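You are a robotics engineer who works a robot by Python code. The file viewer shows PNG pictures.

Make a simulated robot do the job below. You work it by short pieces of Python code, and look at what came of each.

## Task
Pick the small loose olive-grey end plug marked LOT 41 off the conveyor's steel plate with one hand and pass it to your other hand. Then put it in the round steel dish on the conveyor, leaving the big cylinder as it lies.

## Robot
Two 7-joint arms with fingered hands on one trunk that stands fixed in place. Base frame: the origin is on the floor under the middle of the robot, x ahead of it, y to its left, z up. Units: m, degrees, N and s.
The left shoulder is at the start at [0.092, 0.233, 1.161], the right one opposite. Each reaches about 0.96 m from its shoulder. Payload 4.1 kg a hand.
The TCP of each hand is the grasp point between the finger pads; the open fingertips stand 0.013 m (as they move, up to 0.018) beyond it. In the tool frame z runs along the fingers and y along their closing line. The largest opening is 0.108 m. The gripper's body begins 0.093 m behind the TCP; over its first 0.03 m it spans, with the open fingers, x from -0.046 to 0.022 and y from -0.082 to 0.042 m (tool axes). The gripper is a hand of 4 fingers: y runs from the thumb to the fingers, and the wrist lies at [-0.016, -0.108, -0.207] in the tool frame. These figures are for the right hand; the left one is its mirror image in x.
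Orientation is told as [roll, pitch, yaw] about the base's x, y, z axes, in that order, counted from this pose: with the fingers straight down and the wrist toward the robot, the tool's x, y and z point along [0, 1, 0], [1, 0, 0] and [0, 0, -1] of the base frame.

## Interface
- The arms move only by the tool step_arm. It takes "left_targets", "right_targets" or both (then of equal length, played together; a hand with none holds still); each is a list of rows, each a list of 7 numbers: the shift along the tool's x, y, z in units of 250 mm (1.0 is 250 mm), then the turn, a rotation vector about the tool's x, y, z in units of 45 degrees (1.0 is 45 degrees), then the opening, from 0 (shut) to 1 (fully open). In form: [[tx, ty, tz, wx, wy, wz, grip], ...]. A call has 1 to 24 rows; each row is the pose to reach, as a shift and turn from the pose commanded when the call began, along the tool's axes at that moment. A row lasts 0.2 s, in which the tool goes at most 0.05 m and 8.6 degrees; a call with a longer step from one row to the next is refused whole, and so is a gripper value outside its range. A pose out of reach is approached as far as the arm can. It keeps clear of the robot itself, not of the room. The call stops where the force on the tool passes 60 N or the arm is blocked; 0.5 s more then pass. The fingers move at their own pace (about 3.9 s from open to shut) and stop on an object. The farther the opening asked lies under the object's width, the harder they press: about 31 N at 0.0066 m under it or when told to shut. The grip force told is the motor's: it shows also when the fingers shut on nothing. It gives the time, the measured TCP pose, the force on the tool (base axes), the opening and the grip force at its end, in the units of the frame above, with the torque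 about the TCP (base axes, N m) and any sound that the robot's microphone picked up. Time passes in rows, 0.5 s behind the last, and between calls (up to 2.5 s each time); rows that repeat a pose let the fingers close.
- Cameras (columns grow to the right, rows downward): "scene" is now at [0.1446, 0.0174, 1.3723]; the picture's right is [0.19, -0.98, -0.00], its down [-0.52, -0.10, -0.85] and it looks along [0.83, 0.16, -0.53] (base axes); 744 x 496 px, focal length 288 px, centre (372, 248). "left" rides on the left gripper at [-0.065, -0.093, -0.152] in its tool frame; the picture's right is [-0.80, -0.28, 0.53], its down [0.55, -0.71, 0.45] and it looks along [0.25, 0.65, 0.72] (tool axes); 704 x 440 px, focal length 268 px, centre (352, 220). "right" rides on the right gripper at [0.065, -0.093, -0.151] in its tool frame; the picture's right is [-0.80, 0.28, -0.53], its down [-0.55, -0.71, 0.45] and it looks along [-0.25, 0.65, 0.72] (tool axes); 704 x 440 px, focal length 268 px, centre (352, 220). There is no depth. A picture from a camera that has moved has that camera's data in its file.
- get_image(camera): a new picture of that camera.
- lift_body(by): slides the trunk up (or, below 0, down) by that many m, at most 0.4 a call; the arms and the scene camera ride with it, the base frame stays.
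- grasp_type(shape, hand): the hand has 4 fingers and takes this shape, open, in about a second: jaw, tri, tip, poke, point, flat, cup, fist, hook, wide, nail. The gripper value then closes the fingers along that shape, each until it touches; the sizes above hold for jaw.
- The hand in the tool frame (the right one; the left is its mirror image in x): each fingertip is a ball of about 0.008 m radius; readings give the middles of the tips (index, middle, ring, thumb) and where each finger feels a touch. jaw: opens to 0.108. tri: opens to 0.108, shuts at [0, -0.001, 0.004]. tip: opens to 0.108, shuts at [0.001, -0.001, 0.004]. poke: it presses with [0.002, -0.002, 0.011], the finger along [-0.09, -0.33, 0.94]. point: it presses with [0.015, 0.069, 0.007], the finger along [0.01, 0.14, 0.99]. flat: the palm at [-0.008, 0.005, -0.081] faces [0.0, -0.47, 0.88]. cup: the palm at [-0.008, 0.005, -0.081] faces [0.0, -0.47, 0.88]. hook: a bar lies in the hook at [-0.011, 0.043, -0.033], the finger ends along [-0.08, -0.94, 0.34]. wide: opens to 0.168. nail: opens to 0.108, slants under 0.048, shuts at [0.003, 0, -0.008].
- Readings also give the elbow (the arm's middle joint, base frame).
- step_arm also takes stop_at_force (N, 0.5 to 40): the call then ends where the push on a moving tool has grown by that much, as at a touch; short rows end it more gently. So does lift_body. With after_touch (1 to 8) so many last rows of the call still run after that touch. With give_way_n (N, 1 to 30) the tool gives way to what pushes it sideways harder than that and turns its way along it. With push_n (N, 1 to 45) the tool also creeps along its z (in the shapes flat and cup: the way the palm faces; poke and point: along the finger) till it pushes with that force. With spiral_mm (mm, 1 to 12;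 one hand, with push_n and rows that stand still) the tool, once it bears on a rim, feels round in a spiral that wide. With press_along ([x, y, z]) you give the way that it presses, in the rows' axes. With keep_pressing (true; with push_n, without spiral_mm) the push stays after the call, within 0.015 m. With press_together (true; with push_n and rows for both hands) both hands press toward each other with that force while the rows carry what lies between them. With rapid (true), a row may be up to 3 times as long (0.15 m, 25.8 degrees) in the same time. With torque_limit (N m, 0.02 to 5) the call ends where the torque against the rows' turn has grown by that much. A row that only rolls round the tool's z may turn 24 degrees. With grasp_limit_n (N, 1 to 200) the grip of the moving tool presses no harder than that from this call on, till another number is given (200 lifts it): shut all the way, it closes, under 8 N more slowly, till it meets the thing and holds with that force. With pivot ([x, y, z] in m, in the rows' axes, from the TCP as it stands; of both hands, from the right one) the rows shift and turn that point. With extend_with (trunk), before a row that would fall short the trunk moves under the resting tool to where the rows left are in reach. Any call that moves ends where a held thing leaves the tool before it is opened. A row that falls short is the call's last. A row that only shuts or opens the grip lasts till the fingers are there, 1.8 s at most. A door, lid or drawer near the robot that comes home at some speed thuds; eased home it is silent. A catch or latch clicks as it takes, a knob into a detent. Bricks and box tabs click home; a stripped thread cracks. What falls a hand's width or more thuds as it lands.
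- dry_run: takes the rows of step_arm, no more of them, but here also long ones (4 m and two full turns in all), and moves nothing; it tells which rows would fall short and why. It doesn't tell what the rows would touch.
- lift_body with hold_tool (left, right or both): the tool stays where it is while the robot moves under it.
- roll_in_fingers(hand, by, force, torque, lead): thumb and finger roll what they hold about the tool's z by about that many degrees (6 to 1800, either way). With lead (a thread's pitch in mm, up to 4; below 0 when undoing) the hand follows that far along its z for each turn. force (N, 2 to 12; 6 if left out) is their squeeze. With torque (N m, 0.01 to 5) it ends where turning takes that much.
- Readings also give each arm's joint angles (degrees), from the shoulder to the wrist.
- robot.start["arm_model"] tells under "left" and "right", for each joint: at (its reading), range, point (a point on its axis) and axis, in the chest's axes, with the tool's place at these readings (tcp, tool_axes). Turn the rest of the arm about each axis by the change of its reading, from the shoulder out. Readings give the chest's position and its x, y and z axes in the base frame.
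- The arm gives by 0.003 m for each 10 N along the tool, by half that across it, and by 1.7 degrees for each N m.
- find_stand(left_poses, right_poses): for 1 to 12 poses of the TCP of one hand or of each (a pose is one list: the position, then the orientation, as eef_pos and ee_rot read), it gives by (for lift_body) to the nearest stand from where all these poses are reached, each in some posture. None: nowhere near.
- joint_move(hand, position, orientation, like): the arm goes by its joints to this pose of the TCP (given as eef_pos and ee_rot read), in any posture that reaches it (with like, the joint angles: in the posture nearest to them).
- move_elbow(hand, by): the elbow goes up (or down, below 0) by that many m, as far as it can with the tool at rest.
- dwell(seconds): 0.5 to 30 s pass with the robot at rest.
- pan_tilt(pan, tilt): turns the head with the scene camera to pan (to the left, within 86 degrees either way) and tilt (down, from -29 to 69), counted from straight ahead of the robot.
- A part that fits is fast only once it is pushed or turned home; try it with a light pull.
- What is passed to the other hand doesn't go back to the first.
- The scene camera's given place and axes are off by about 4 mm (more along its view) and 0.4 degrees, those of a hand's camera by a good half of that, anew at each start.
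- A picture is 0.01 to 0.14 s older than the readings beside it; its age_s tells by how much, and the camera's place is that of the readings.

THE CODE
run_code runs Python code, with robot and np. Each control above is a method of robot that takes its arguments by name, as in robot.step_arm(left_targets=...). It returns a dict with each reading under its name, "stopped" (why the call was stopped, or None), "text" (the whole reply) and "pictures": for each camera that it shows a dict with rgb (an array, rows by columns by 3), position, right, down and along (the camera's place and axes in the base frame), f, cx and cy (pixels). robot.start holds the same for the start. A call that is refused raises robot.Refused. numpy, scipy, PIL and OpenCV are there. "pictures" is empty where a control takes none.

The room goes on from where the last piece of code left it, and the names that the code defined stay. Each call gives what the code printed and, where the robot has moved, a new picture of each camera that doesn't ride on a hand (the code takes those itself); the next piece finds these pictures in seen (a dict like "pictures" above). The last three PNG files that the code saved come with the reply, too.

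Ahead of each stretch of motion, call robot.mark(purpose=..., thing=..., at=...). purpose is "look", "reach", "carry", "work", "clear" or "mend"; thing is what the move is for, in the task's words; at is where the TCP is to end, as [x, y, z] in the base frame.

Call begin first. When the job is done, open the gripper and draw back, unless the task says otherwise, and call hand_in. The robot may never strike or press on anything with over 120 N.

Request:
begin()

```text
The code runs in /workdir/runs/start0.
time: 0.0
left_eef_pos: [0.5046, 0.2415, 1.2322]
left_ee_rot: [-0.1, 0.1, 0.0]
left_ft_force: [0.1, 0.0, 0.5]
left_wrist_torque: [0.02, 0.0, 0.0]
left_opening: 0.1076
left_finger_force: 0.1
left_shape: jaw
left_fingertips: [[-0.0095, 0.0618, 0.0036], [0.0094, 0.0625, 0.0041], [0.0284, 0.0618, -0.0002], [0.0075, -0.061, 0.0016]]
left_joint angles: [86.9, 74.6, -32.6, 109.3, -93.4, 106.7, -127.7]
left_elbow: [0.3125, 0.5286, 1.2654]
right_eef_pos: [0.6356, -0.1871, 1.2005]
right_ee_rot: [0.0, 0.0, -0.1]
right_ft_force: [-0.7, 0.5, 0.2]
right_wrist_torque: [-0.01, 0.01, 0.02]
right_opening: 0.1079
right_finger_force: 0.1
right_shape: jaw
right_fingertips: [[0.0093, 0.0611, 0.0044], [-0.0099, 0.062, 0.0045], [-0.0286, 0.062, 0.0005], [-0.0073, -0.0609, 0.0019]]
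right_joint angles: [82.5, 56.7, -38.8, 114.2, 71.8, -106.4, 66.0]
right_elbow: [0.4015, -0.4571, 1.2101]
trunk travel left (down, up): [-0.648, 0.292]
chest position: [0.0039, 0.001, 1.14]
chest axes: [[1.0, 0.0, -0.0041], [0.0, 1.0, -0.0004], [0.0041, 0.0004, 1.0]]
head pan, tilt: [10.7, 32.0]
at 0 s; pictures: scene
```

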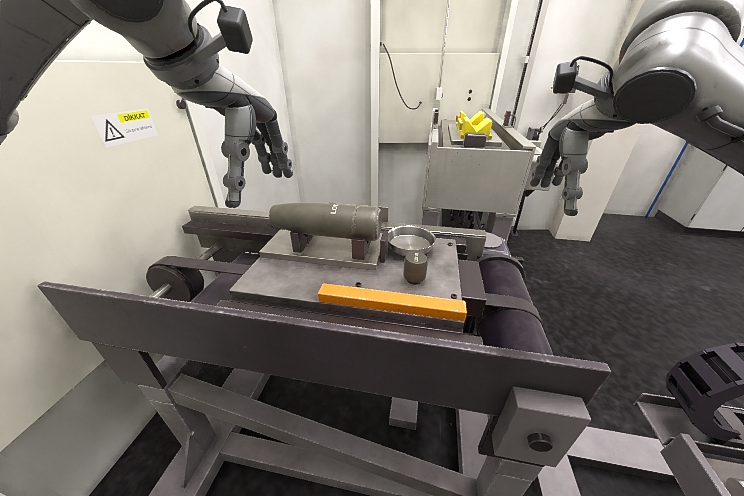

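```python
from PIL import Image
import json
print(robot.start.keys())
print(robot.start['arm_model'])
pics={}
for c in ['scene','left','right']:
    r=robot.get_image(camera=c)
    p=r['pictures'][c]; pics[c]=p
    print(c,{k:v for k,v in p.items() if k!='rgb'})
Image.fromarray(pics['scene']['rgb']).crop((340,190,500,310)).resize((1280,960),Image.BICUBIC).save('s.png')
Image.fromarray(pics['left']['rgb']).resize((1408,880),Image.BICUBIC).save('l.png')
Image.fromarray(pics['right']['rgb']).resize((1408,880),Image.BICUBIC).save('r.png')
```

```text
dict_keys(['stopped', 'text', 'time', 'left_eef_pos', 'left_ee_rot', 'left_ft_force', 'left_wrist_torque', 'left_opening', 'left_finger_force', 'left_shape', 'left_fingertips', 'left_joint angles', 'left_elbow', 'right_eef_pos', 'right_ee_rot', 'right_ft_force', 'right_wrist_torque', 'right_opening', 'right_finger_force', 'right_shape', 'right_fingertips', 'right_joint angles', 'right_elbow', 'trunk travel left (down, up)', 'chest position', 'chest axes', 'head pan, tilt', 'pictures', 'arm_model'])
{'left': {'at': [86.9, 74.62, -32.55, 109.29, -93.38, 106.71, -127.68], 'range': [[-66.0, 170.0], [-23.0, 147.0], [-147.0, 147.0], [2.0, 144.0], [-164.0, 164.0], [-115.0, 115.0], [-172.0, 172.0]], 'point': [[0.0654, 0.1652, 0.0006], [0.087, 0.2327, 0.0204], [0.1486, 0.3262, 0.0461], [0.3081, 0.5279, 0.128], [0.3599, 0.4666, 0.2036], [0.3842, 0.2566, 0.3033], [0.4176, 0.2566, 0.2597]], 'axis': [[0.0012, -0.9552, -0.2959], [0.0503, -0.2954, 0.954], [-0.5366, -0.8136, -0.2237], [0.683, -0.2631, -0.6814], [-0.2905, 0.7581, -0.5838], [0.6288, 0.6112, 0.4808], [-0.6073, -0.0002, 0.7945]], 'slides': [False, False, False, False, False, False, False], 'tcp': [0.4938, 0.2405, 0.0971], 'tool_axes': [[-0.0001, 1.0, 0.0002], [1.0, 0.0001, 0.0068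], [0.0068, 0.0002, -1.0]]}, 'right': {'at': [82.52, 56.68, -38.84, 114.16, 71.78, -106.37, 66.05], 'range': [[-66.0, 170.0], [-23.0, 147.0], [-147.0, 147.0], [2.0, 144.0], [-164.0, 164.0], [-115.0, 115.0], [-172.0, 172.0]], 'point': [[0.0654, -0.1661, 0.0005], [0.0869, -0.2341, 0.0186], [0.1747, -0.3073, 0.0295], [0.3953, -0.4568, 0.0722], [0.4383, -0.3738, 0.1307], [0.5166, -0.2035, 0.2703], [0.55, -0.2035, 0.2266]], 'axis': [[-0.0012, -0.9555, 0.2952], [-0.1263, -0.2926, -0.9479], [0.7648, -0.6373, 0.0949], [-0.4129, -0.3717, 0.8314], [0.1383, 0.8768, 0.4607], [0.7259, -0.4061, 0.5551], [0.6075, 0.0001, -0.7944]], 'slides': [False, False, False, False, False, False, False], 'tcp': [0.6263, -0.1872, 0.0641], 'tool_axes': [[0.0001, 1.0, 0.0002], [1.0, -0.0001, 0.0071], [0.0071, 0.0002, -1.0]]}}
scene {'position': array([0.1446, 0.0174, 1.3723]), 'right': array([ 1.854e-01, -9.827e-01, -4.000e-04]), 'down': array([-0.5246, -0.0987, -0.8456]), 'along': array([ 0.8309,  0.157 , -0.5338]), 'f': 288.4, 'cx': 372.0, 'cy': 248.0, 'age_s': 0.054}
left {'position': array([0.4098, 0.177 , 1.385 ]), 'right': array([-0.284 , -0.7977, -0.5319]), 'down': array([-0.7068,  0.5491, -0.446 ]), 'along': array([ 0.6479,  0.2493, -0.7198]), 'f': 267.7, 'cx': 352.0, 'cy': 220.0, 'age_s': 0.022}
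right {'position': array([ 0.5437, -0.1215,  1.3511]), 'right': array([ 0.2843, -0.7975,  0.5321]), 'down': array([-0.7064, -0.5495, -0.4463]), 'along': array([ 0.6482, -0.249 , -0.7196]), 'f': 267.7, 'cx': 352.0, 'cy': 220.0, 'age_s': 0.045}
at 0 s; pictures: s.png, l.png, r.png
```

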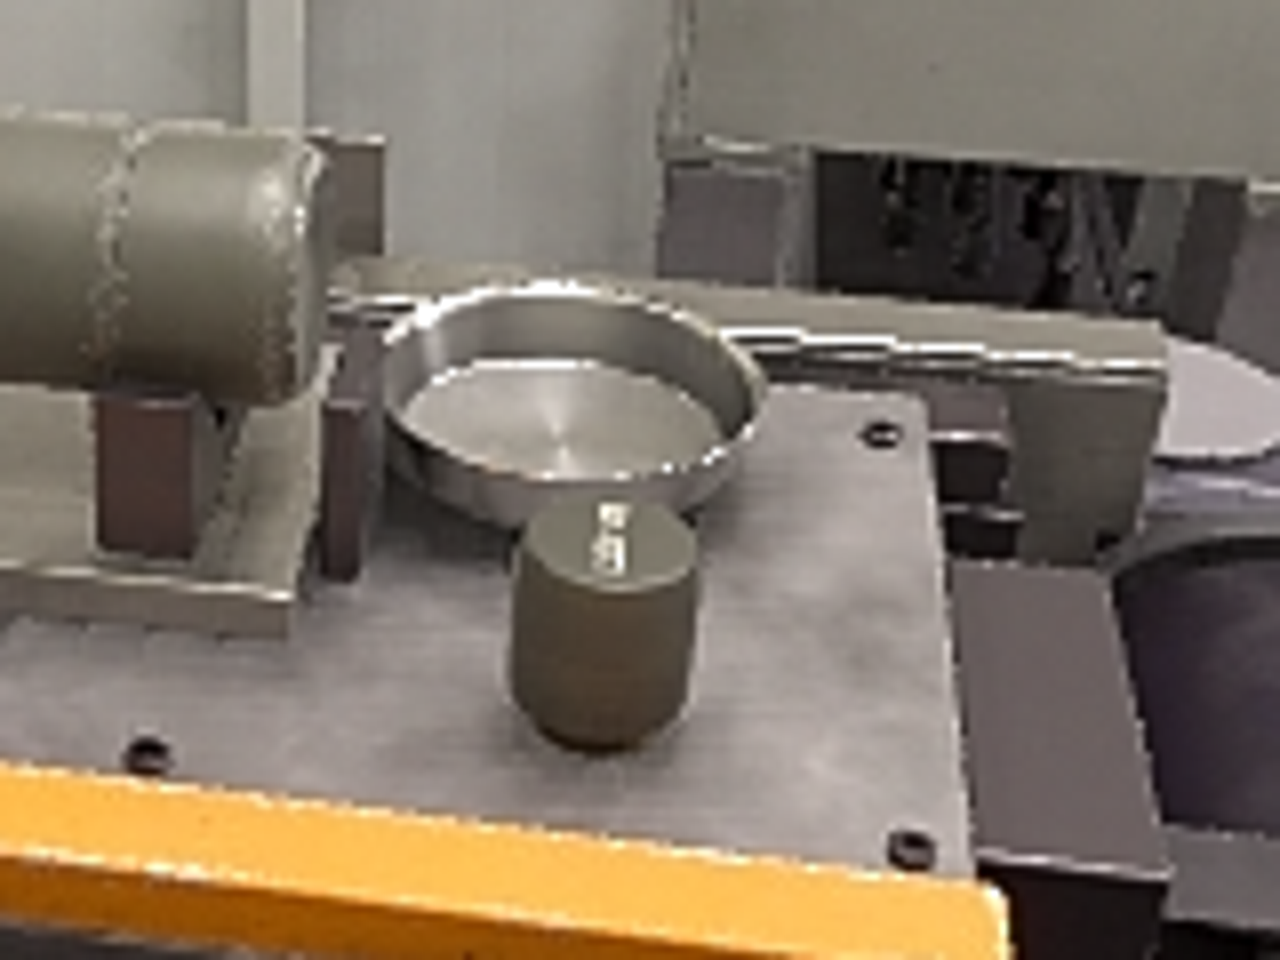

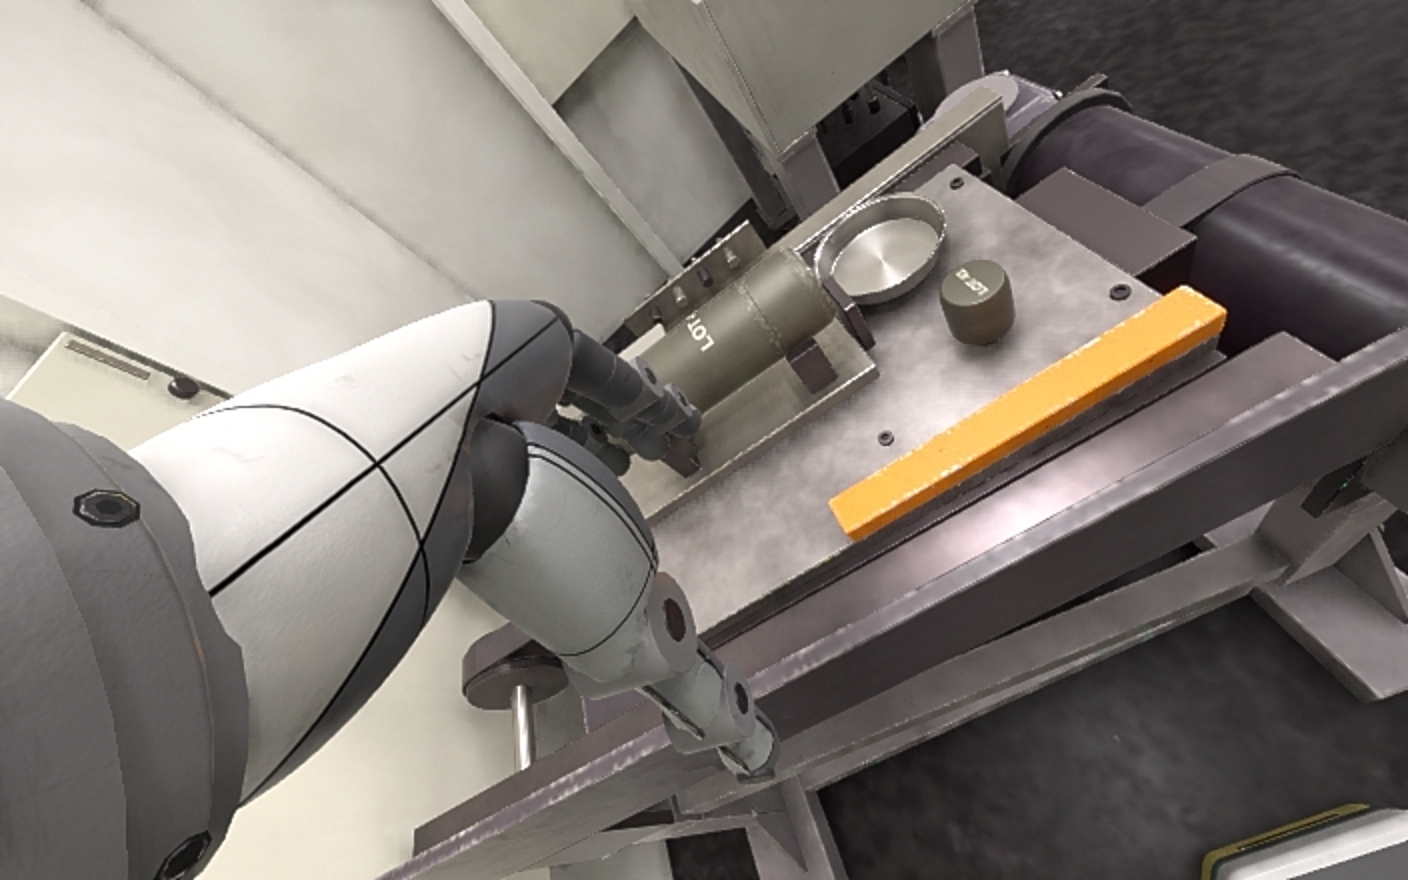

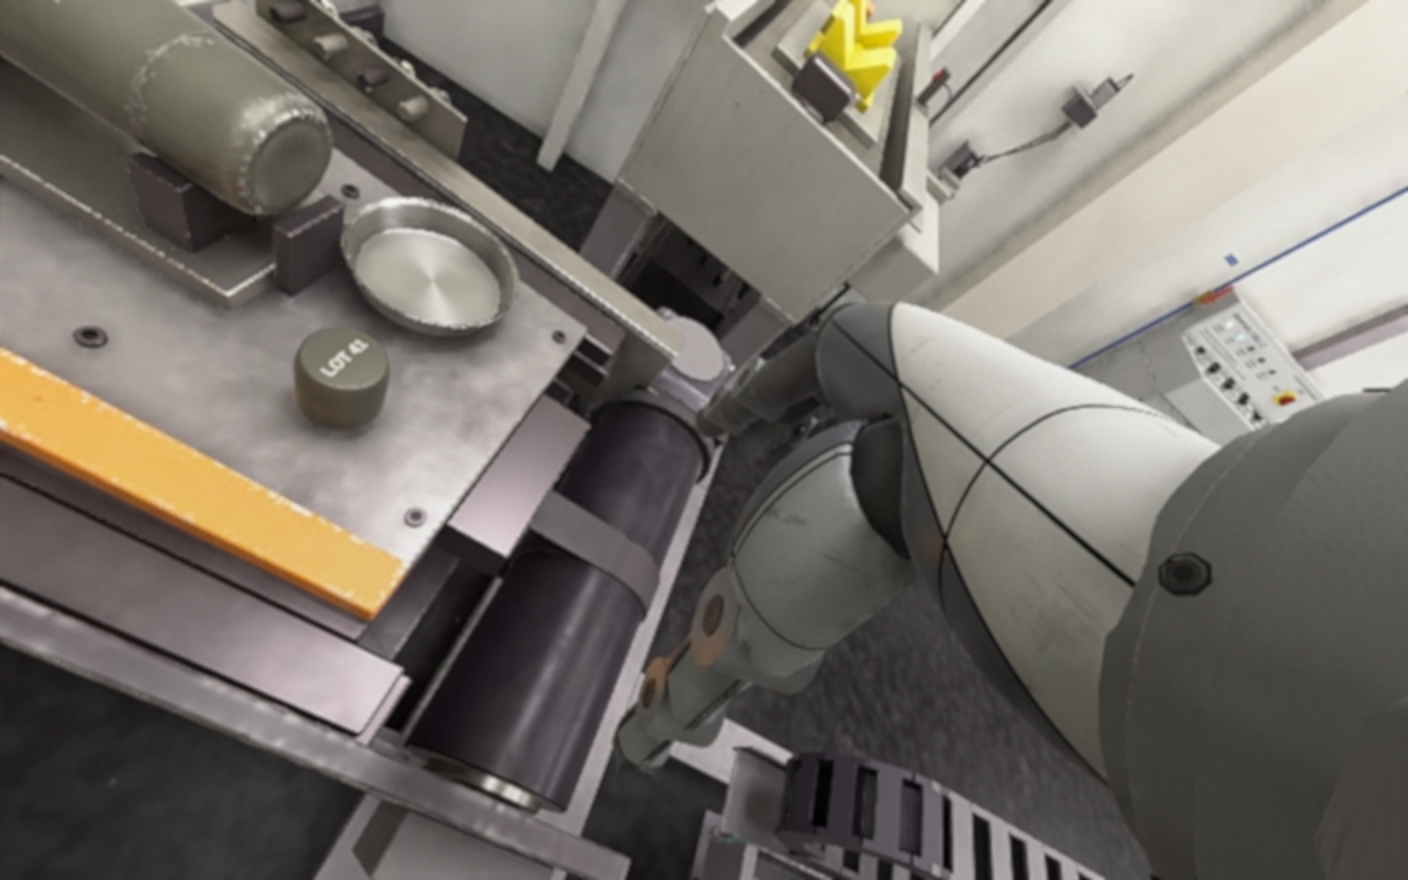

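```python
def ray(p,u,v):
    d=p['along']+p['right']*(u-p['cx'])/p['f']+p['down']*(v-p['cy'])/p['f']
    return np.array(p['position']),d/np.linalg.norm(d)
def tri(obs):
    A=np.zeros((3,3));b=np.zeros(3)
    rs=[ray(p,u,v) for p,u,v in obs]
    for o,d in rs:
        M=np.eye(3)-np.outer(d,d);A+=M;b+=M@o
    x=np.linalg.solve(A,b)
    return x,[round(float(np.linalg.norm(np.cross(x-o,d))),4) for o,d in rs]
def proj(p,X):
    d=np.asarray(X)-p['position']
    z=d@p['along']
    return np.stack([p['cx']+p['f']*(d@p['right'])/z,p['cy']+p['f']*(d@p['down'])/z],-1)
def onz(p,u,v,z):
    o,d=ray(p,u,v);return o+d*(z-o[2])/d[2]
S,L,R=pics['scene'],pics['left'],pics['right']
def s(u,v):return (S,340+u/8,190+v/8)
def l(u,v):return (L,u/2,v/2)
def r_(u,v):return (R,u/2,v/2)
np.set_printoptions(precision=4,suppress=True)
print('plug top',tri([s(608,541),l(971,283),r_(342,358)]))
print('bolt near right',tri([s(911,848),l(1120,292),r_(414,517)]))
print('bolt far right',tri([s(882,433),l(957,183),r_(559,337)]))
print('bolt near mid',tri([s(148,754),l(885,438),r_(90,336)]))
print('dish centre',tri([s(558,425),l(884,257),r_(433,281)]))
Image.fromarray(L['rgb']).crop((390,80,550,200)).resize((1280,960),Image.BICUBIC).save('l.png')
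Image.fromarray(R['rgb']).crop((120,90,290,230)).resize((1360,1120),Image.BICUBIC).save('r.png')
```

```text
plug top (array([0.7628, 0.0223, 0.9602]), [0.0022, 0.0018, 0.0014])
bolt near right (array([ 0.7124, -0.0787,  0.892 ]), [0.0026, 0.0015, 0.0018])
bolt far right (array([ 0.9648, -0.0797,  0.8901]), [0.0029, 0.0023, 0.002])
bolt near mid (array([0.7142, 0.1633, 0.8909]), [0.0024, 0.0015, 0.0011])
dish centre (array([0.9158, 0.0443, 0.9078]), [0.0007, 0.0015, 0.002])
at 0 s; pictures: l.png, r.png
```

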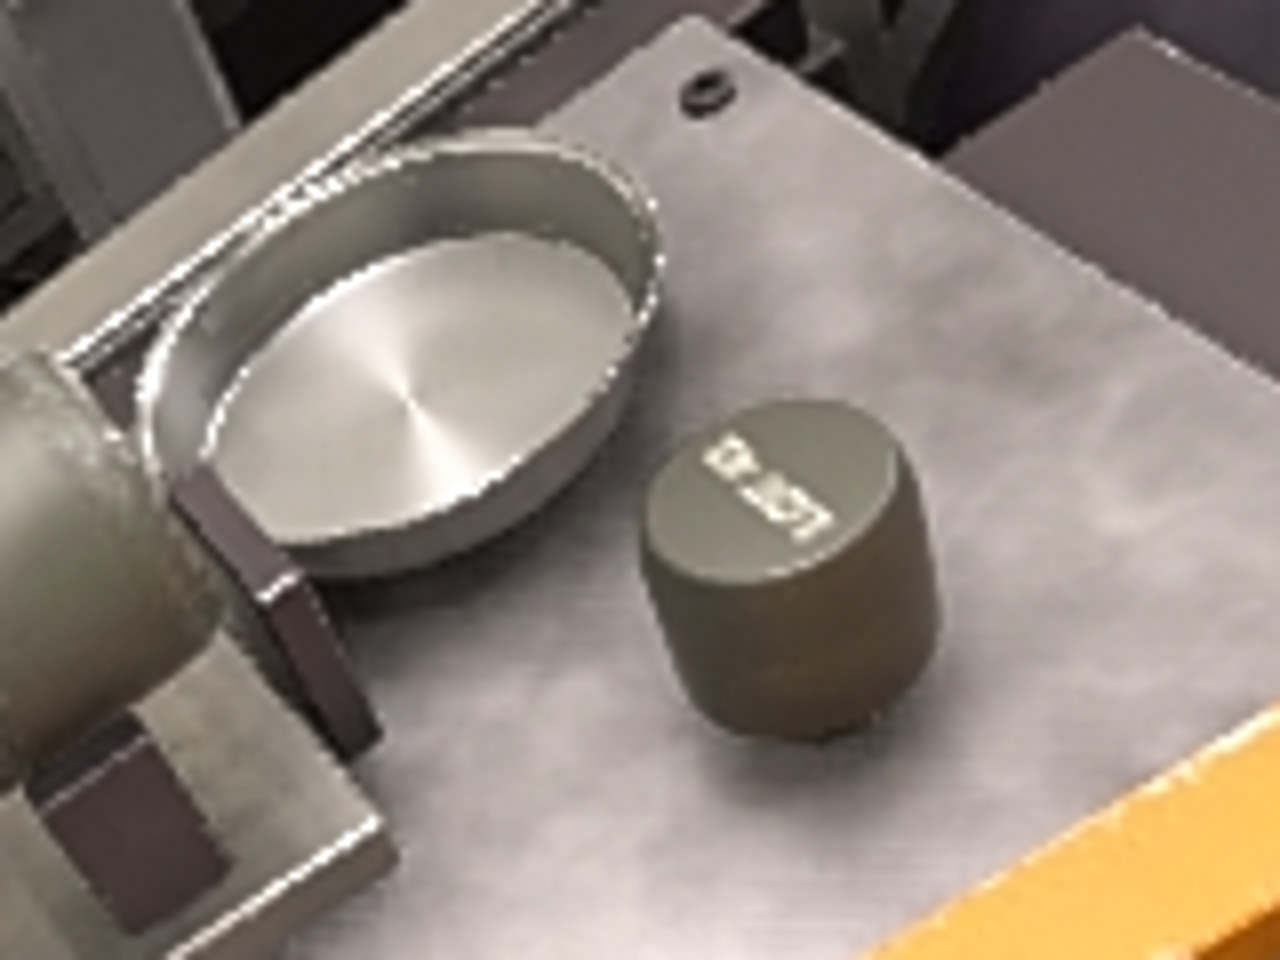

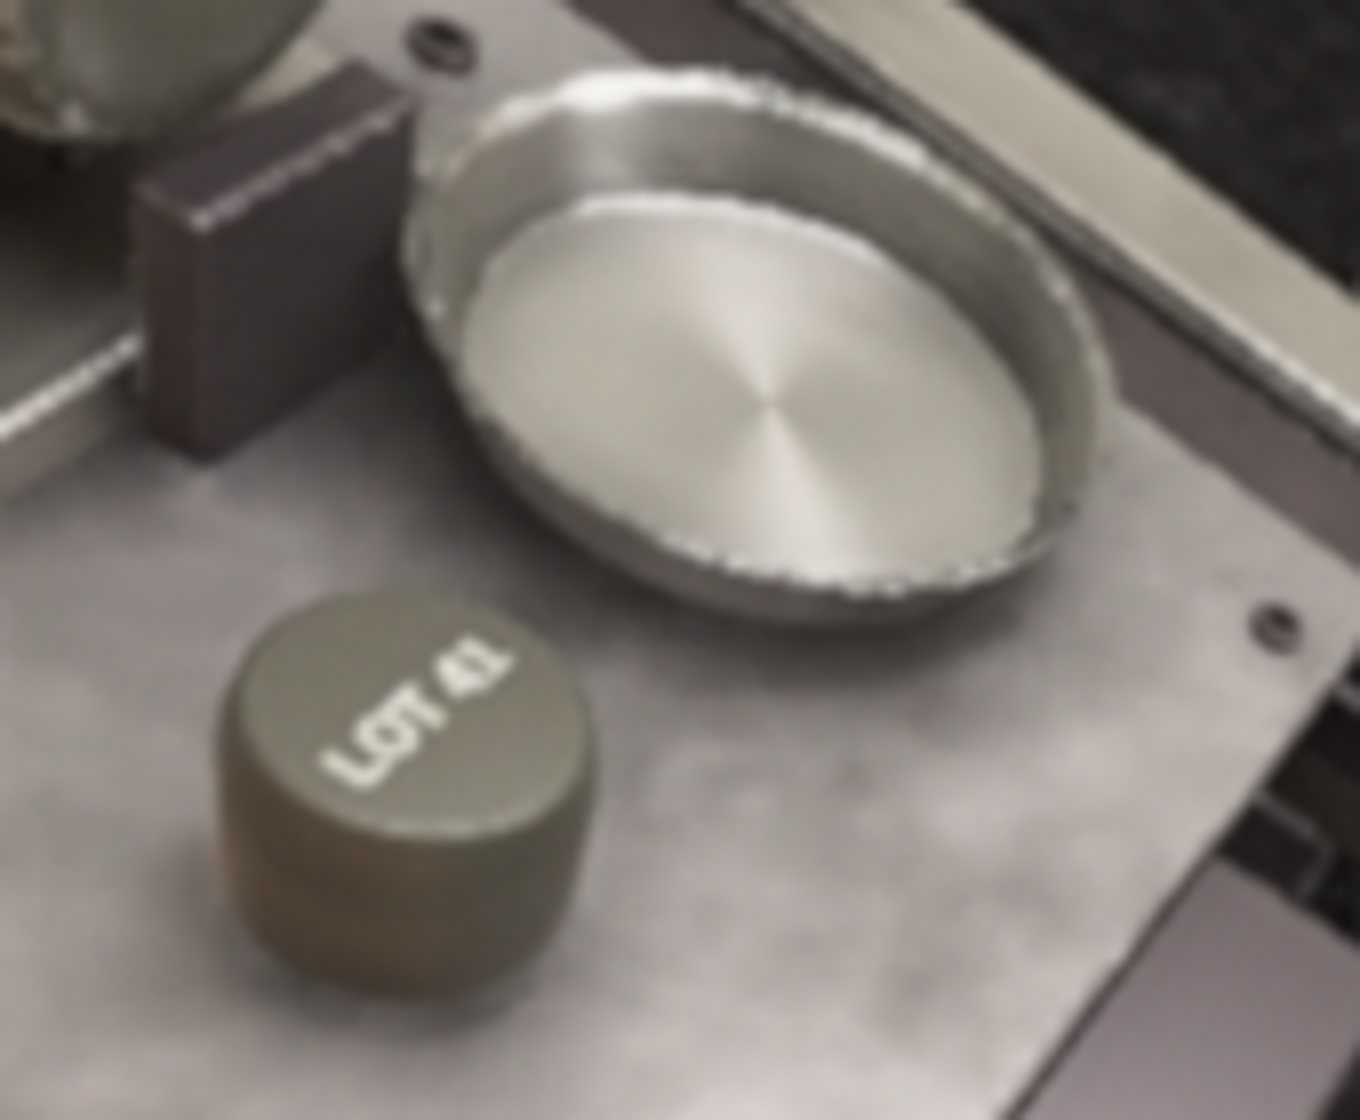

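```python
from PIL import ImageDraw
from scipy.optimize import least_squares
def lc(u,v):return (L,390+u/8,80+v/8)
def rc(u,v):return (R,120+u/8,90+v/8)
def fitcirc(obs,x0):
    def f(x):
        return [np.linalg.norm(onz(p,u,v,x[2])[:2]-x[:2])-x[3] for p,u,v in obs]
    r=least_squares(f,x0);return r.x,np.abs(r.fun).max()
top=[lc(*a) for a in [(645,520),(680,447),(800,399),(870,412),(897,460),(850,545),(740,585),(670,565)]]+[rc(*a) for a in [(240,700),(290,615),(400,588),(520,625),(588,740),(540,815),(440,838),(300,790)]]+[s(*a) for a in [(522,541),(608,496),(694,545),(608,591)]]
print('top',fitcirc(top,[.763,.022,.96,.028]))
rim=[lc(*a) for a in [(143,420),(200,280),(320,185),(490,137),(620,180),(660,255),(600,390),(450,510),(300,547)]]+[rc(*a) for a in [(410,240),(490,125),(650,78),(900,145),(1060,290),(1105,410),(1050,540),(880,587),(680,545),(490,415)]]+[s(*a) for a in [(385,370),(450,305),(570,287),(700,322),(764,395),(700,460),(570,480),(440,445)]]
print('rim',fitcirc(rim,[.916,.044,.93,.07]))
flo=[lc(*a) for a in [(208,450),(260,350),(380,265),(500,233),(600,260)]]+[rc(*a) for a in [(462,340),(510,245),(660,197),(850,238),(990,350),(1040,470)]]+[s(*a) for a in [(405,410),(470,368),(560,360),(660,380),(720,430)]]
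print('floor',fitcirc(flo,[.916,.044,.91,.06]))
print('centre',tri([s(558,425),lc(412,402),rc(772,408)]))
print('block near top corner',tri([s(362,403),lc(298,575),rc(198,222)]), 'bottom',tri([s(358,578),lc(383,738),rc(203,462)]))
print('plate corner',tri([s(922,397),lc(695,15),r_(586,327)]))
print('orange right far top', tri([s(995,885),l(1186,286),r_(405,570)]))
def circ(c,r,z):
    t=np.linspace(0,2*np.pi,60);return np.stack([c[0]+r*np.cos(t),c[1]+r*np.sin(t),z+0*t],1)
def overlay(p,box,k,curves,fn=None,gamma=1):
    a=(255*(p['rgb']/255.)**gamma).astype(np.uint8)
    im=Image.fromarray(a).crop(box).resize(((box[2]-box[0])*k,(box[3]-box[1])*k),Image.BICUBIC)
    d=ImageDraw.Draw(im)
    for c in curves:
        q=(proj(p,c)-np.array(box[:2]))*k
        d.line([tuple(x) for x in q],fill=(255,0,0),width=1)
    if fn: im.save(fn)
    return im
c=fitcirc(top,[.763,.022,.96,.028])[0]
cv=[circ(c,c[3],c[2]),circ(c,.031,.92),circ(c,.024,.89)]
ims=[overlay(S,(395,245,435,295),12,cv,gamma=.6),overlay(L,(465,125,515,180),12,cv,gamma=.6),overlay(R,(142,158,202,220),12,cv,gamma=.6)]
ims2=[overlay(S,(395,245,435,295),12,[],gamma=.6),overlay(L,(465,125,515,180),12,[],gamma=.6),overlay(R,(142,158,202,220),12,[],gamma=.6)]
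W=Image.new('RGB',(1800,1500));x=0
for a,b in zip(ims,ims2):W.paste(a,(x,0));W.paste(b,(x,750));x+=a.width
W.save('o.png')
```

```text
top (array([0.765 , 0.0217, 0.9584, 0.0268]), np.float64(0.0017813410864053088))
rim (array([0.921 , 0.0449, 0.9278, 0.074 ]), np.float64(0.0065889785083944885))
floor (array([0.9208, 0.0452, 0.8992, 0.0646]), np.float64(0.0032380651524047677))
centre (array([0.9176, 0.0453, 0.9046]), [0.0027, 0.0022, 0.0024])
block near top corner (array([0.8262, 0.1113, 0.9635]), [0.0024, 0.0019, 0.0011]) bottom (array([0.8261, 0.1116, 0.8905]), [0.0032, 0.0017, 0.0016])
plate corner (array([ 1.0014, -0.0972,  0.8881]), [0.0033, 0.0012, 0.0023])
orange right far top (array([ 0.6675, -0.0971,  0.9189]), [0.0012, 0.002, 0.0017])
at 0 s; pictures: o.png
```

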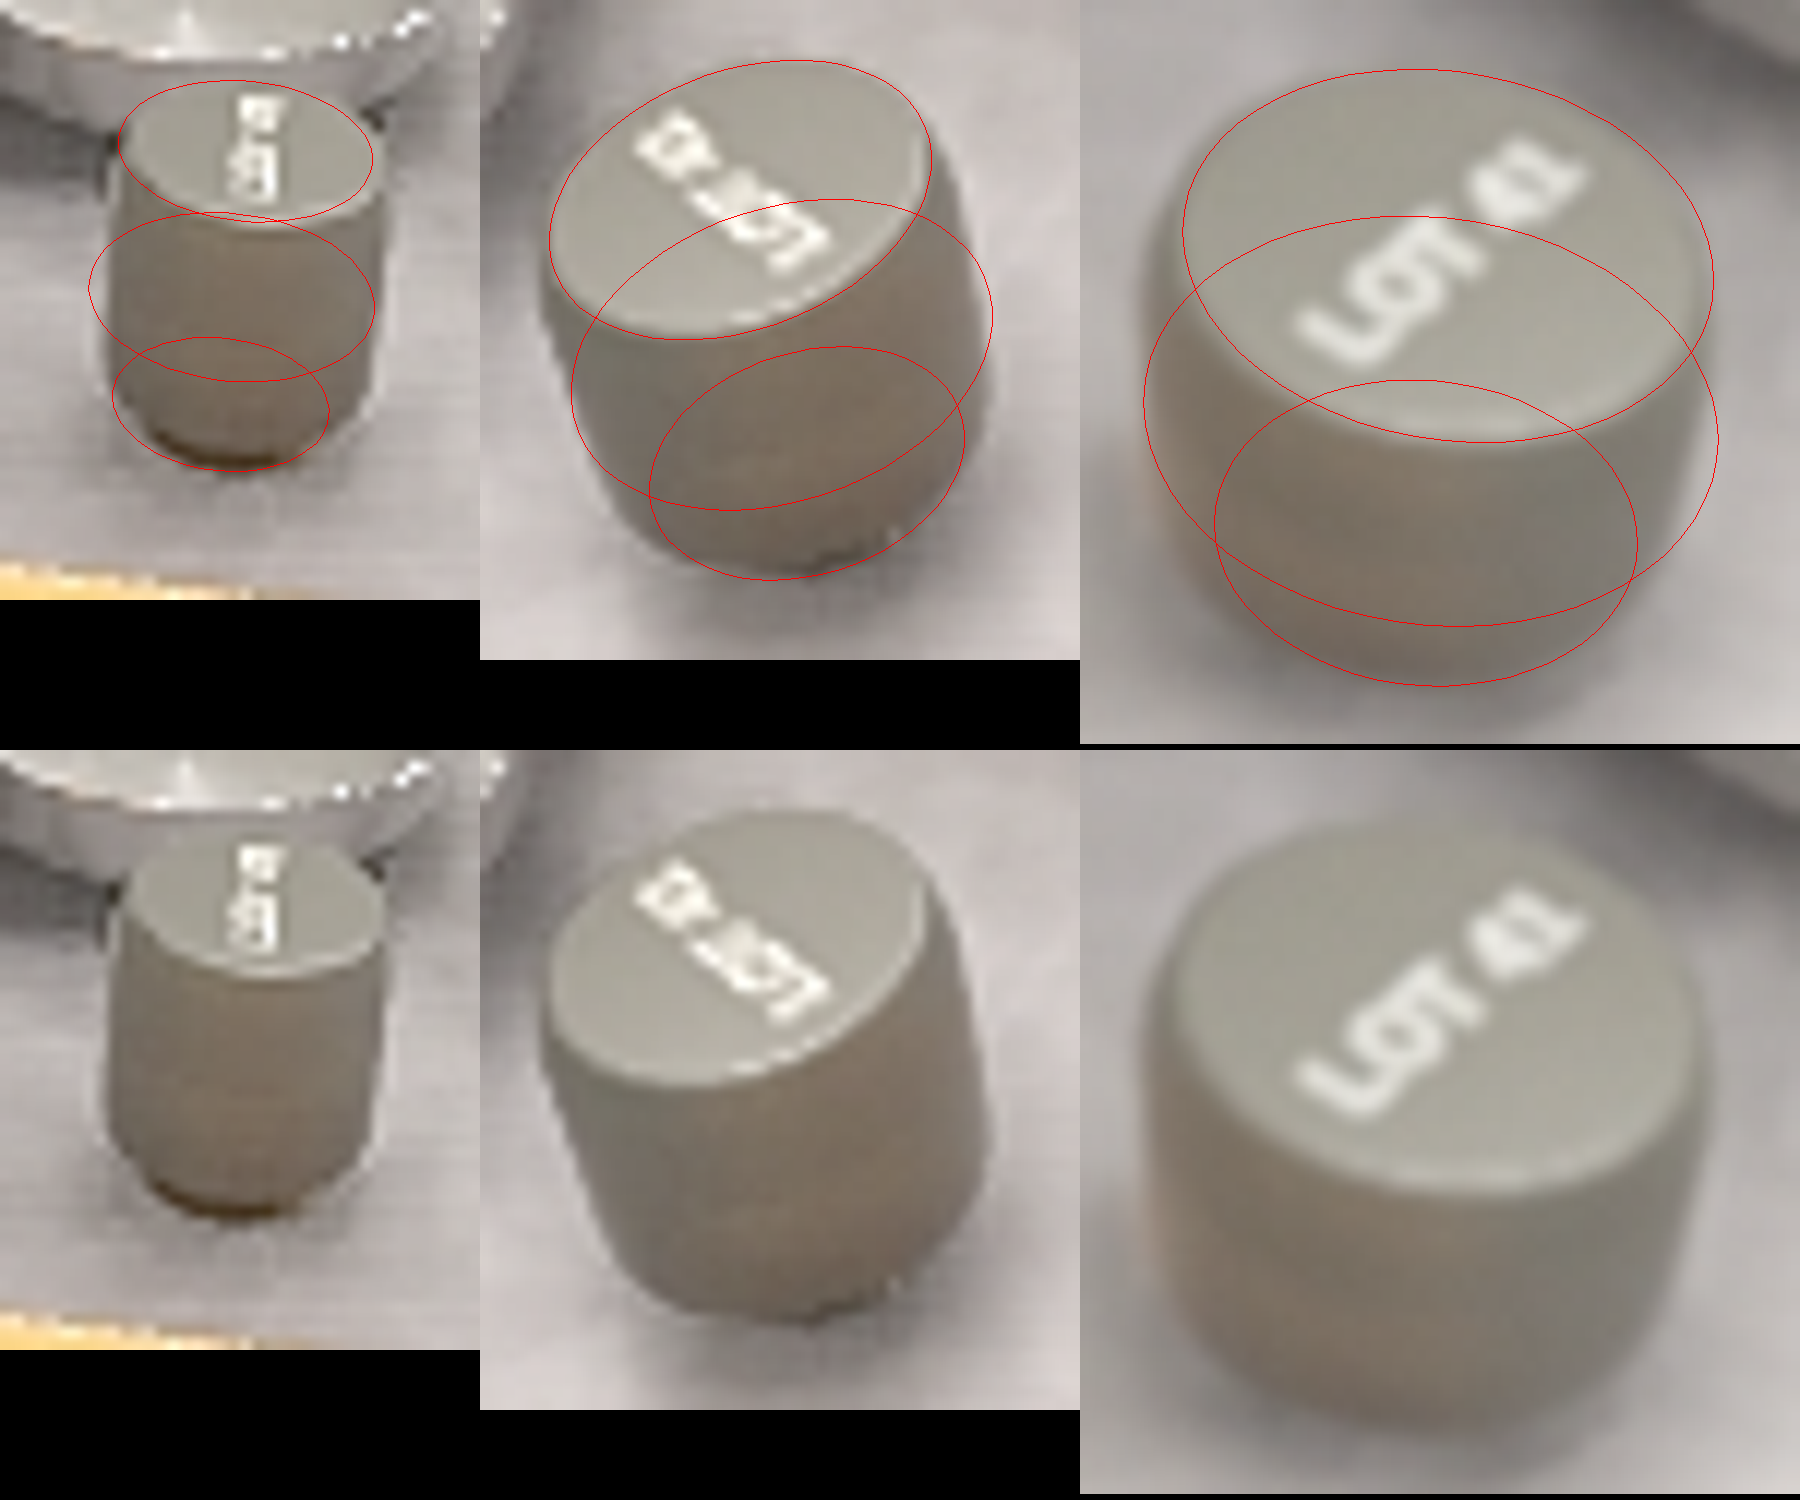

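```python
from scipy.spatial.transform import Rotation as Rot
R0=np.array([[0,1,0],[1,0,0],[0,0,-1.]]).T
def rpy2R(e): return Rot.from_euler('xyz',e,degrees=True).as_matrix()@R0
def R2rpy(M): return Rot.from_matrix(M@R0.T).as_euler('xyz',degrees=True)
st=robot.start
overlay(S,(130,0,320,220),6,[],'hl.png',gamma=.6)
overlay(S,(510,40,720,230),6,[],'hr.png',gamma=.6)
for e in ([0,0,0],[0,0,-15],[0,-10,-15],[0,-20,-15],[20,0,-45],[-20,0,20],[30,0,-55]):
    print(e,robot.find_stand(left_poses=[[.92,.045,.95]+e])['text'])
print('cyl end', tri([s(318,270),l(818,285),r_(291,160)]))
print('near rail right top corner',tri([(S,608,364),r_(627,858)]))
print('far rail right top corner',tri([s(1165,372),l(1003,97),r_(678,356)]))
print('box corner',tri([(S,535,149),r_(918,208)]))
```

```text
[0, 0, 0] by: None
[0, 0, -15] by: None
[0, -10, -15] by: None
[0, -20, -15] by: 0.0
[20, 0, -45] by: None
[-20, 0, 20] by: None
[30, 0, -55] by: None
cyl end (array([0.8518, 0.1316, 0.9992]), [0.0028, 0.0054, 0.0042])
near rail right top corner (array([ 0.5645, -0.3507,  0.8963]), [0.005, 0.005])
far rail right top corner (array([ 1.0757, -0.2102,  0.8686]), [0.0002, 0.0003, 0.0003])
box corner (array([ 1.3948, -0.3876,  1.1002]), [0.0033, 0.0033])
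at 0 s; pictures: scene, hl.png, hr.png
```

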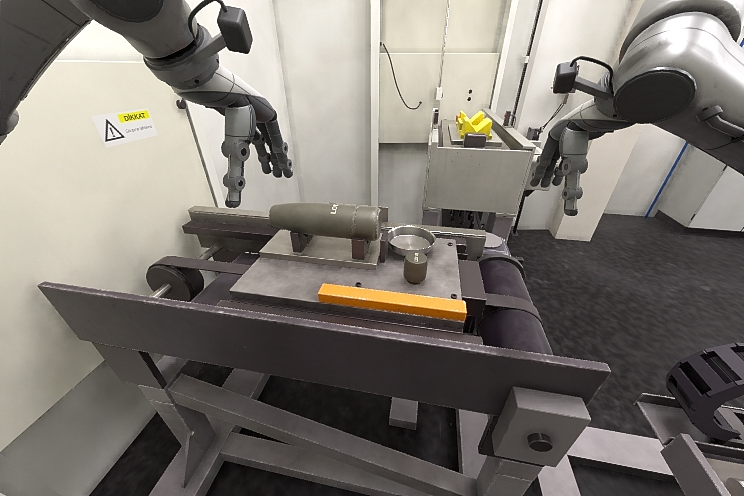

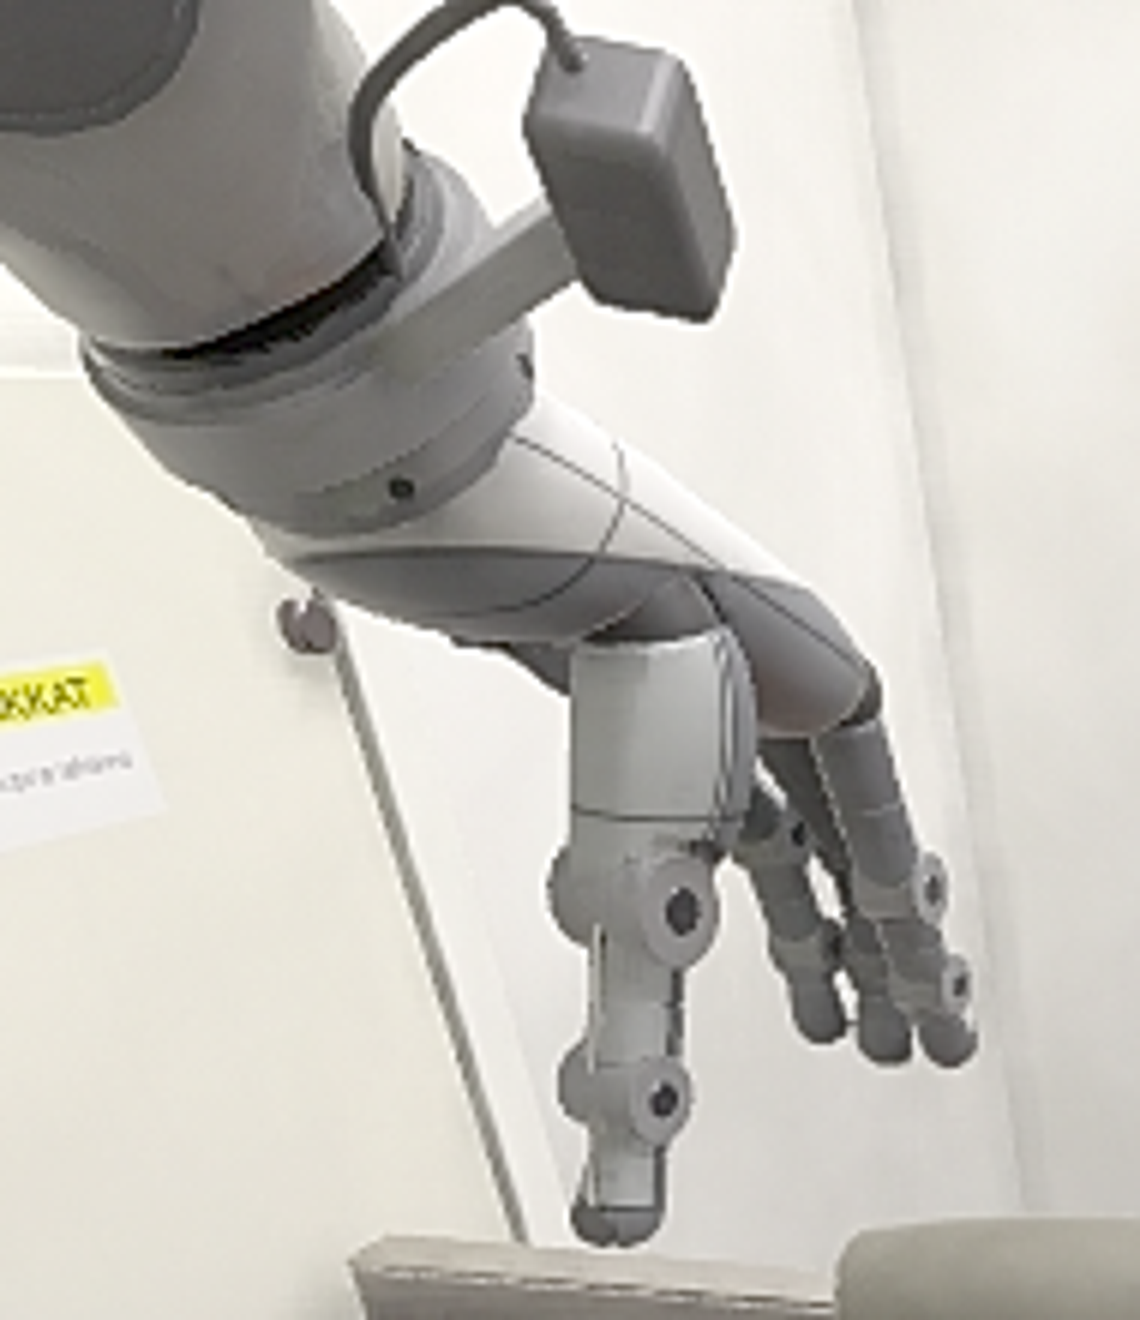

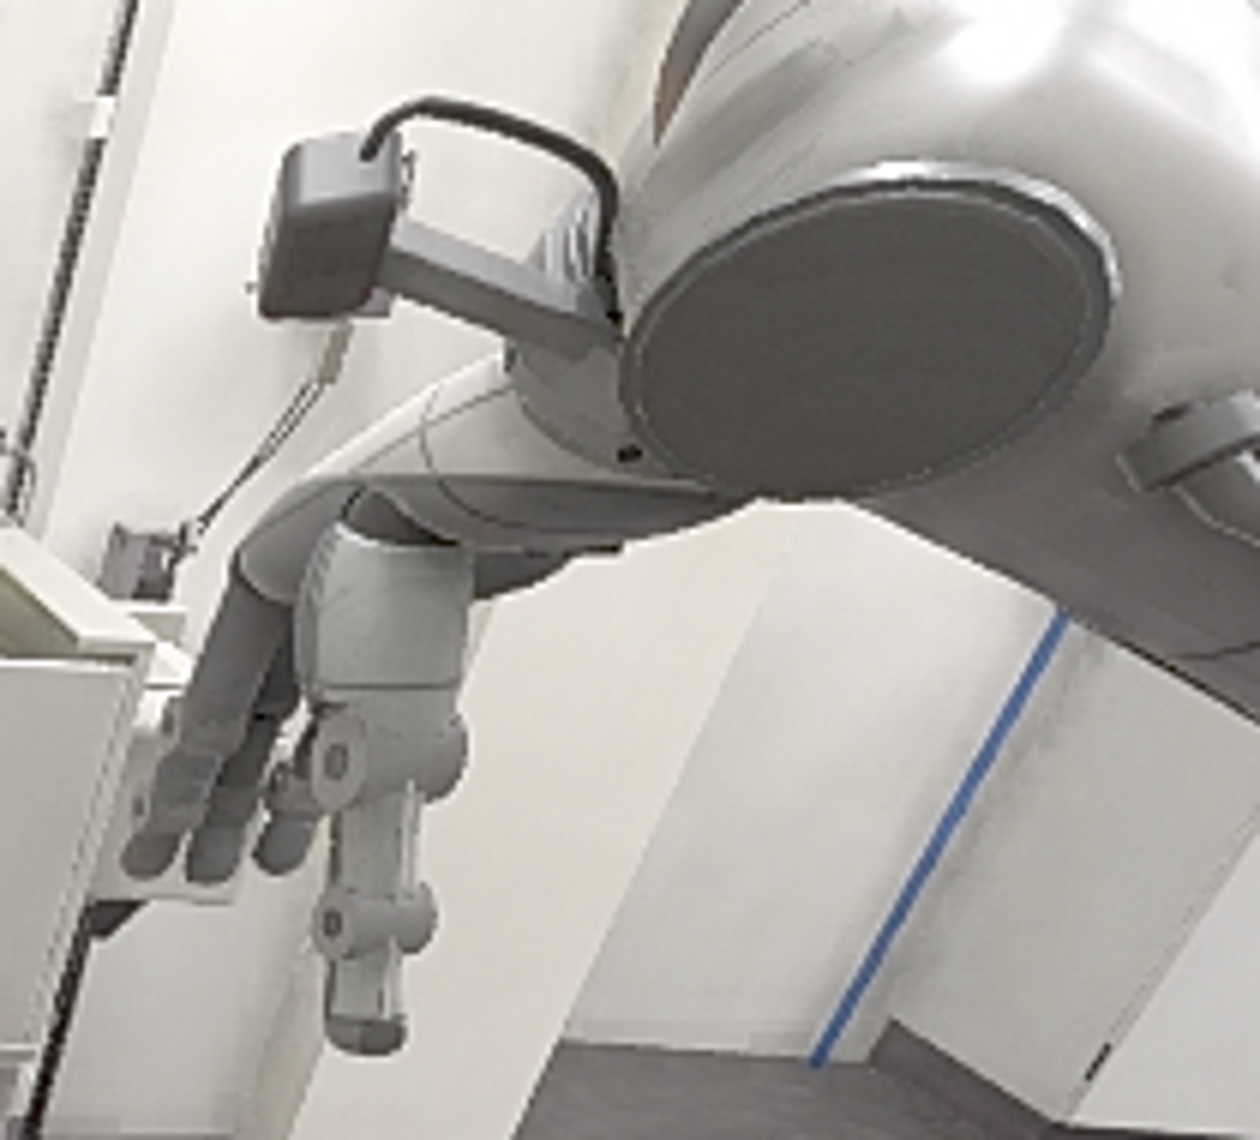

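```python
def totool(p,pos,M,mirror=False):
    q=dict(p);m=np.array([-1,1,1.]) if mirror else np.ones(3)
    q['position']=m*(M.T@(p['position']-pos))
    for k in('right','down','along'):q[k]=m*(M.T@p[k])
    return q
pl,Ml=np.array(st['left_eef_pos']),rpy2R(st['left_ee_rot']);pr,Mr=np.array(st['right_eef_pos']),rpy2R(st['right_ee_rot'])
SL=totool(S,pl,Ml,True);SR=totool(S,pr,Mr);LL=totool(L,pl,Ml,True)
def a_(u,v):return(SL,130+u/6,v/6)
def b_(u,v):return(SR,510+u/6,40+v/6)
def c_(u,v):return(LL,u/2,v/2)
print('thumb mcp side',tri([a_(682,912),b_(336,762),c_(674,620)]))
print('thumb ip side',tri([a_(665,1100),b_(332,925),c_(741,696)]))
print('index pip side',tri([a_(933,887),b_(168,725),c_(648,377)]))
print('index dip side',tri([a_(958,985),b_(140,805),c_(680,398)]))
print('index tip',tri([a_(948,1038),b_(148,853)]))
print('thumb tip',tri([a_(618,1205),b_(366,1020),c_(752,752)]))
print('thumb base',tri([a_(650,640),b_(400,540)]))
print('thumb meta end',tri([a_(660,815),b_(385,685)]))
print('thumb mcp c',tri([a_(635,900),b_(390,755)]))
print('thumb ip c',tri([a_(625,1090),b_(375,920)]))
print('index mcp',tri([a_(835,690),b_(275,560),c_(555,345)]))
print('cam box',tri([a_(630,180),b_(330,225)]))
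print('ring pip',tri([a_(770,830),b_(315,730)]))
AM=st['arm_model']
def fk(h,q,chest=None):
    m=AM[h];cp,ca=chest if chest else (np.array(st['chest position']),np.array(st['chest axes']).T)
    Rr=np.eye(3);t=np.zeros(3);P=[];Ax=[]
    for i in range(7):
        p=np.array(m['point'][i]);a=np.array(m['axis'][i]);a=a/np.linalg.norm(a)
        P.append(cp+ca@(Rr@p+t));Ax.append(ca@Rr@a)
        th=np.radians(q[i]-m['at'][i]);K=np.array([[0,-a[2],a[1]],[a[2],0,-a[0]],[-a[1],a[0],0]])
        Q=np.eye(3)+np.sin(th)*K+(1-np.cos(th))*K@K
        t=t+Rr@(p-Q@p);Rr=Rr@Q
    return cp+ca@(Rr@np.array(m['tcp'])+t),ca@Rr@np.array(m['tool_axes']).T,np.array(P),np.array(Ax)
def ik(h,pos,M,q0,n=80,chest=None):
    q=np.array(q0,float);rg=np.array(AM[h]['range'])
    for _ in range(n):
        p,Mm,P,Ax=fk(h,q,chest)
        e=np.r_[pos-p,.3*Rot.from_matrix(M@Mm.T).as_rotvec()]
        if np.linalg.norm(e)<2e-4:break
        J=np.r_[np.cross(Ax,p-P).T,.3*Ax.T]
        dq=np.degrees(J.T@np.linalg.solve(J@J.T+4e-4*np.eye(6),e))
        q=np.clip(q+dq*min(1,10/np.abs(dq).max()),rg[:,0]+3,rg[:,1]-3)
    return q,np.linalg.norm(e)
for h in('left','right'):
    print(fk(h,AM[h]['at'])[2])
for e in (2,10,20,30,40,50):
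    q=np.array(AM['right']['at']);q[3]=e;P=fk('right',q)[2];print(e,np.linalg.norm(P[5]-P[1]))
```

```text
thumb mcp side (array([ 0.0096, -0.0442, -0.0529]), [0.0008, 0.0022, 0.0017])
thumb ip side (array([ 0.0023, -0.0539, -0.0171]), [0.001, 0.0021, 0.0015])
index pip side (array([ 0.015 ,  0.0518, -0.0354]), [0.0015, 0.0025, 0.002])
index dip side (array([ 0.0129,  0.0618, -0.0086]), [0.0011, 0.0019, 0.0013])
index tip (array([0.01  , 0.0571, 0.0042]), [0.0011, 0.0011])
thumb tip (array([-0.009 , -0.0624,  0.0031]), [0.0008, 0.0021, 0.0019])
thumb base (array([ 0.0138, -0.0415, -0.101 ]), [0.0011, 0.0011])
thumb meta end (array([ 0.0035, -0.0354, -0.0688]), [0.0012, 0.0012])
thumb mcp c (array([ 0.0026, -0.0483, -0.0558]), [0.0008, 0.0008])
thumb ip c (array([-0.0027, -0.0587, -0.0204]), [0.0011, 0.0011])
index mcp (array([ 0.0134,  0.0231, -0.0847]), [0.0008, 0.0007, 0.0005])
cam box (array([ 0.0723, -0.1128, -0.1622]), [0.0006, 0.0006])
ring pip (array([-0.0008,  0.0065, -0.0525]), [0.0064, 0.0064])
[[0.0693 0.1662 1.1403]
 [0.091  0.2337 1.16  ]
 [0.1527 0.3272 1.1854]
 [0.3125 0.529  1.2665]
 [0.3646 0.4677 1.3419]
 [0.3893 0.2577 1.4416]
 [0.4226 0.2577 1.3979]]
[[ 0.0693 -0.1651  1.1403]
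 [ 0.0909 -0.2331  1.1583]
 [ 0.1787 -0.3063  1.1689]
 [ 0.3995 -0.4558  1.2108]
 [ 0.4427 -0.3727  1.2691]
 [ 0.5216 -0.2024  1.4083]
 [ 0.5548 -0.2024  1.3644]]
2 0.7180878759580708
10 0.7244767259546755
20 0.7275174102928942
30 0.7250433302609547
40 0.7170735240092193
50 0.7036693851075657
at 0 s; pictures: none, as the robot has not moved
```

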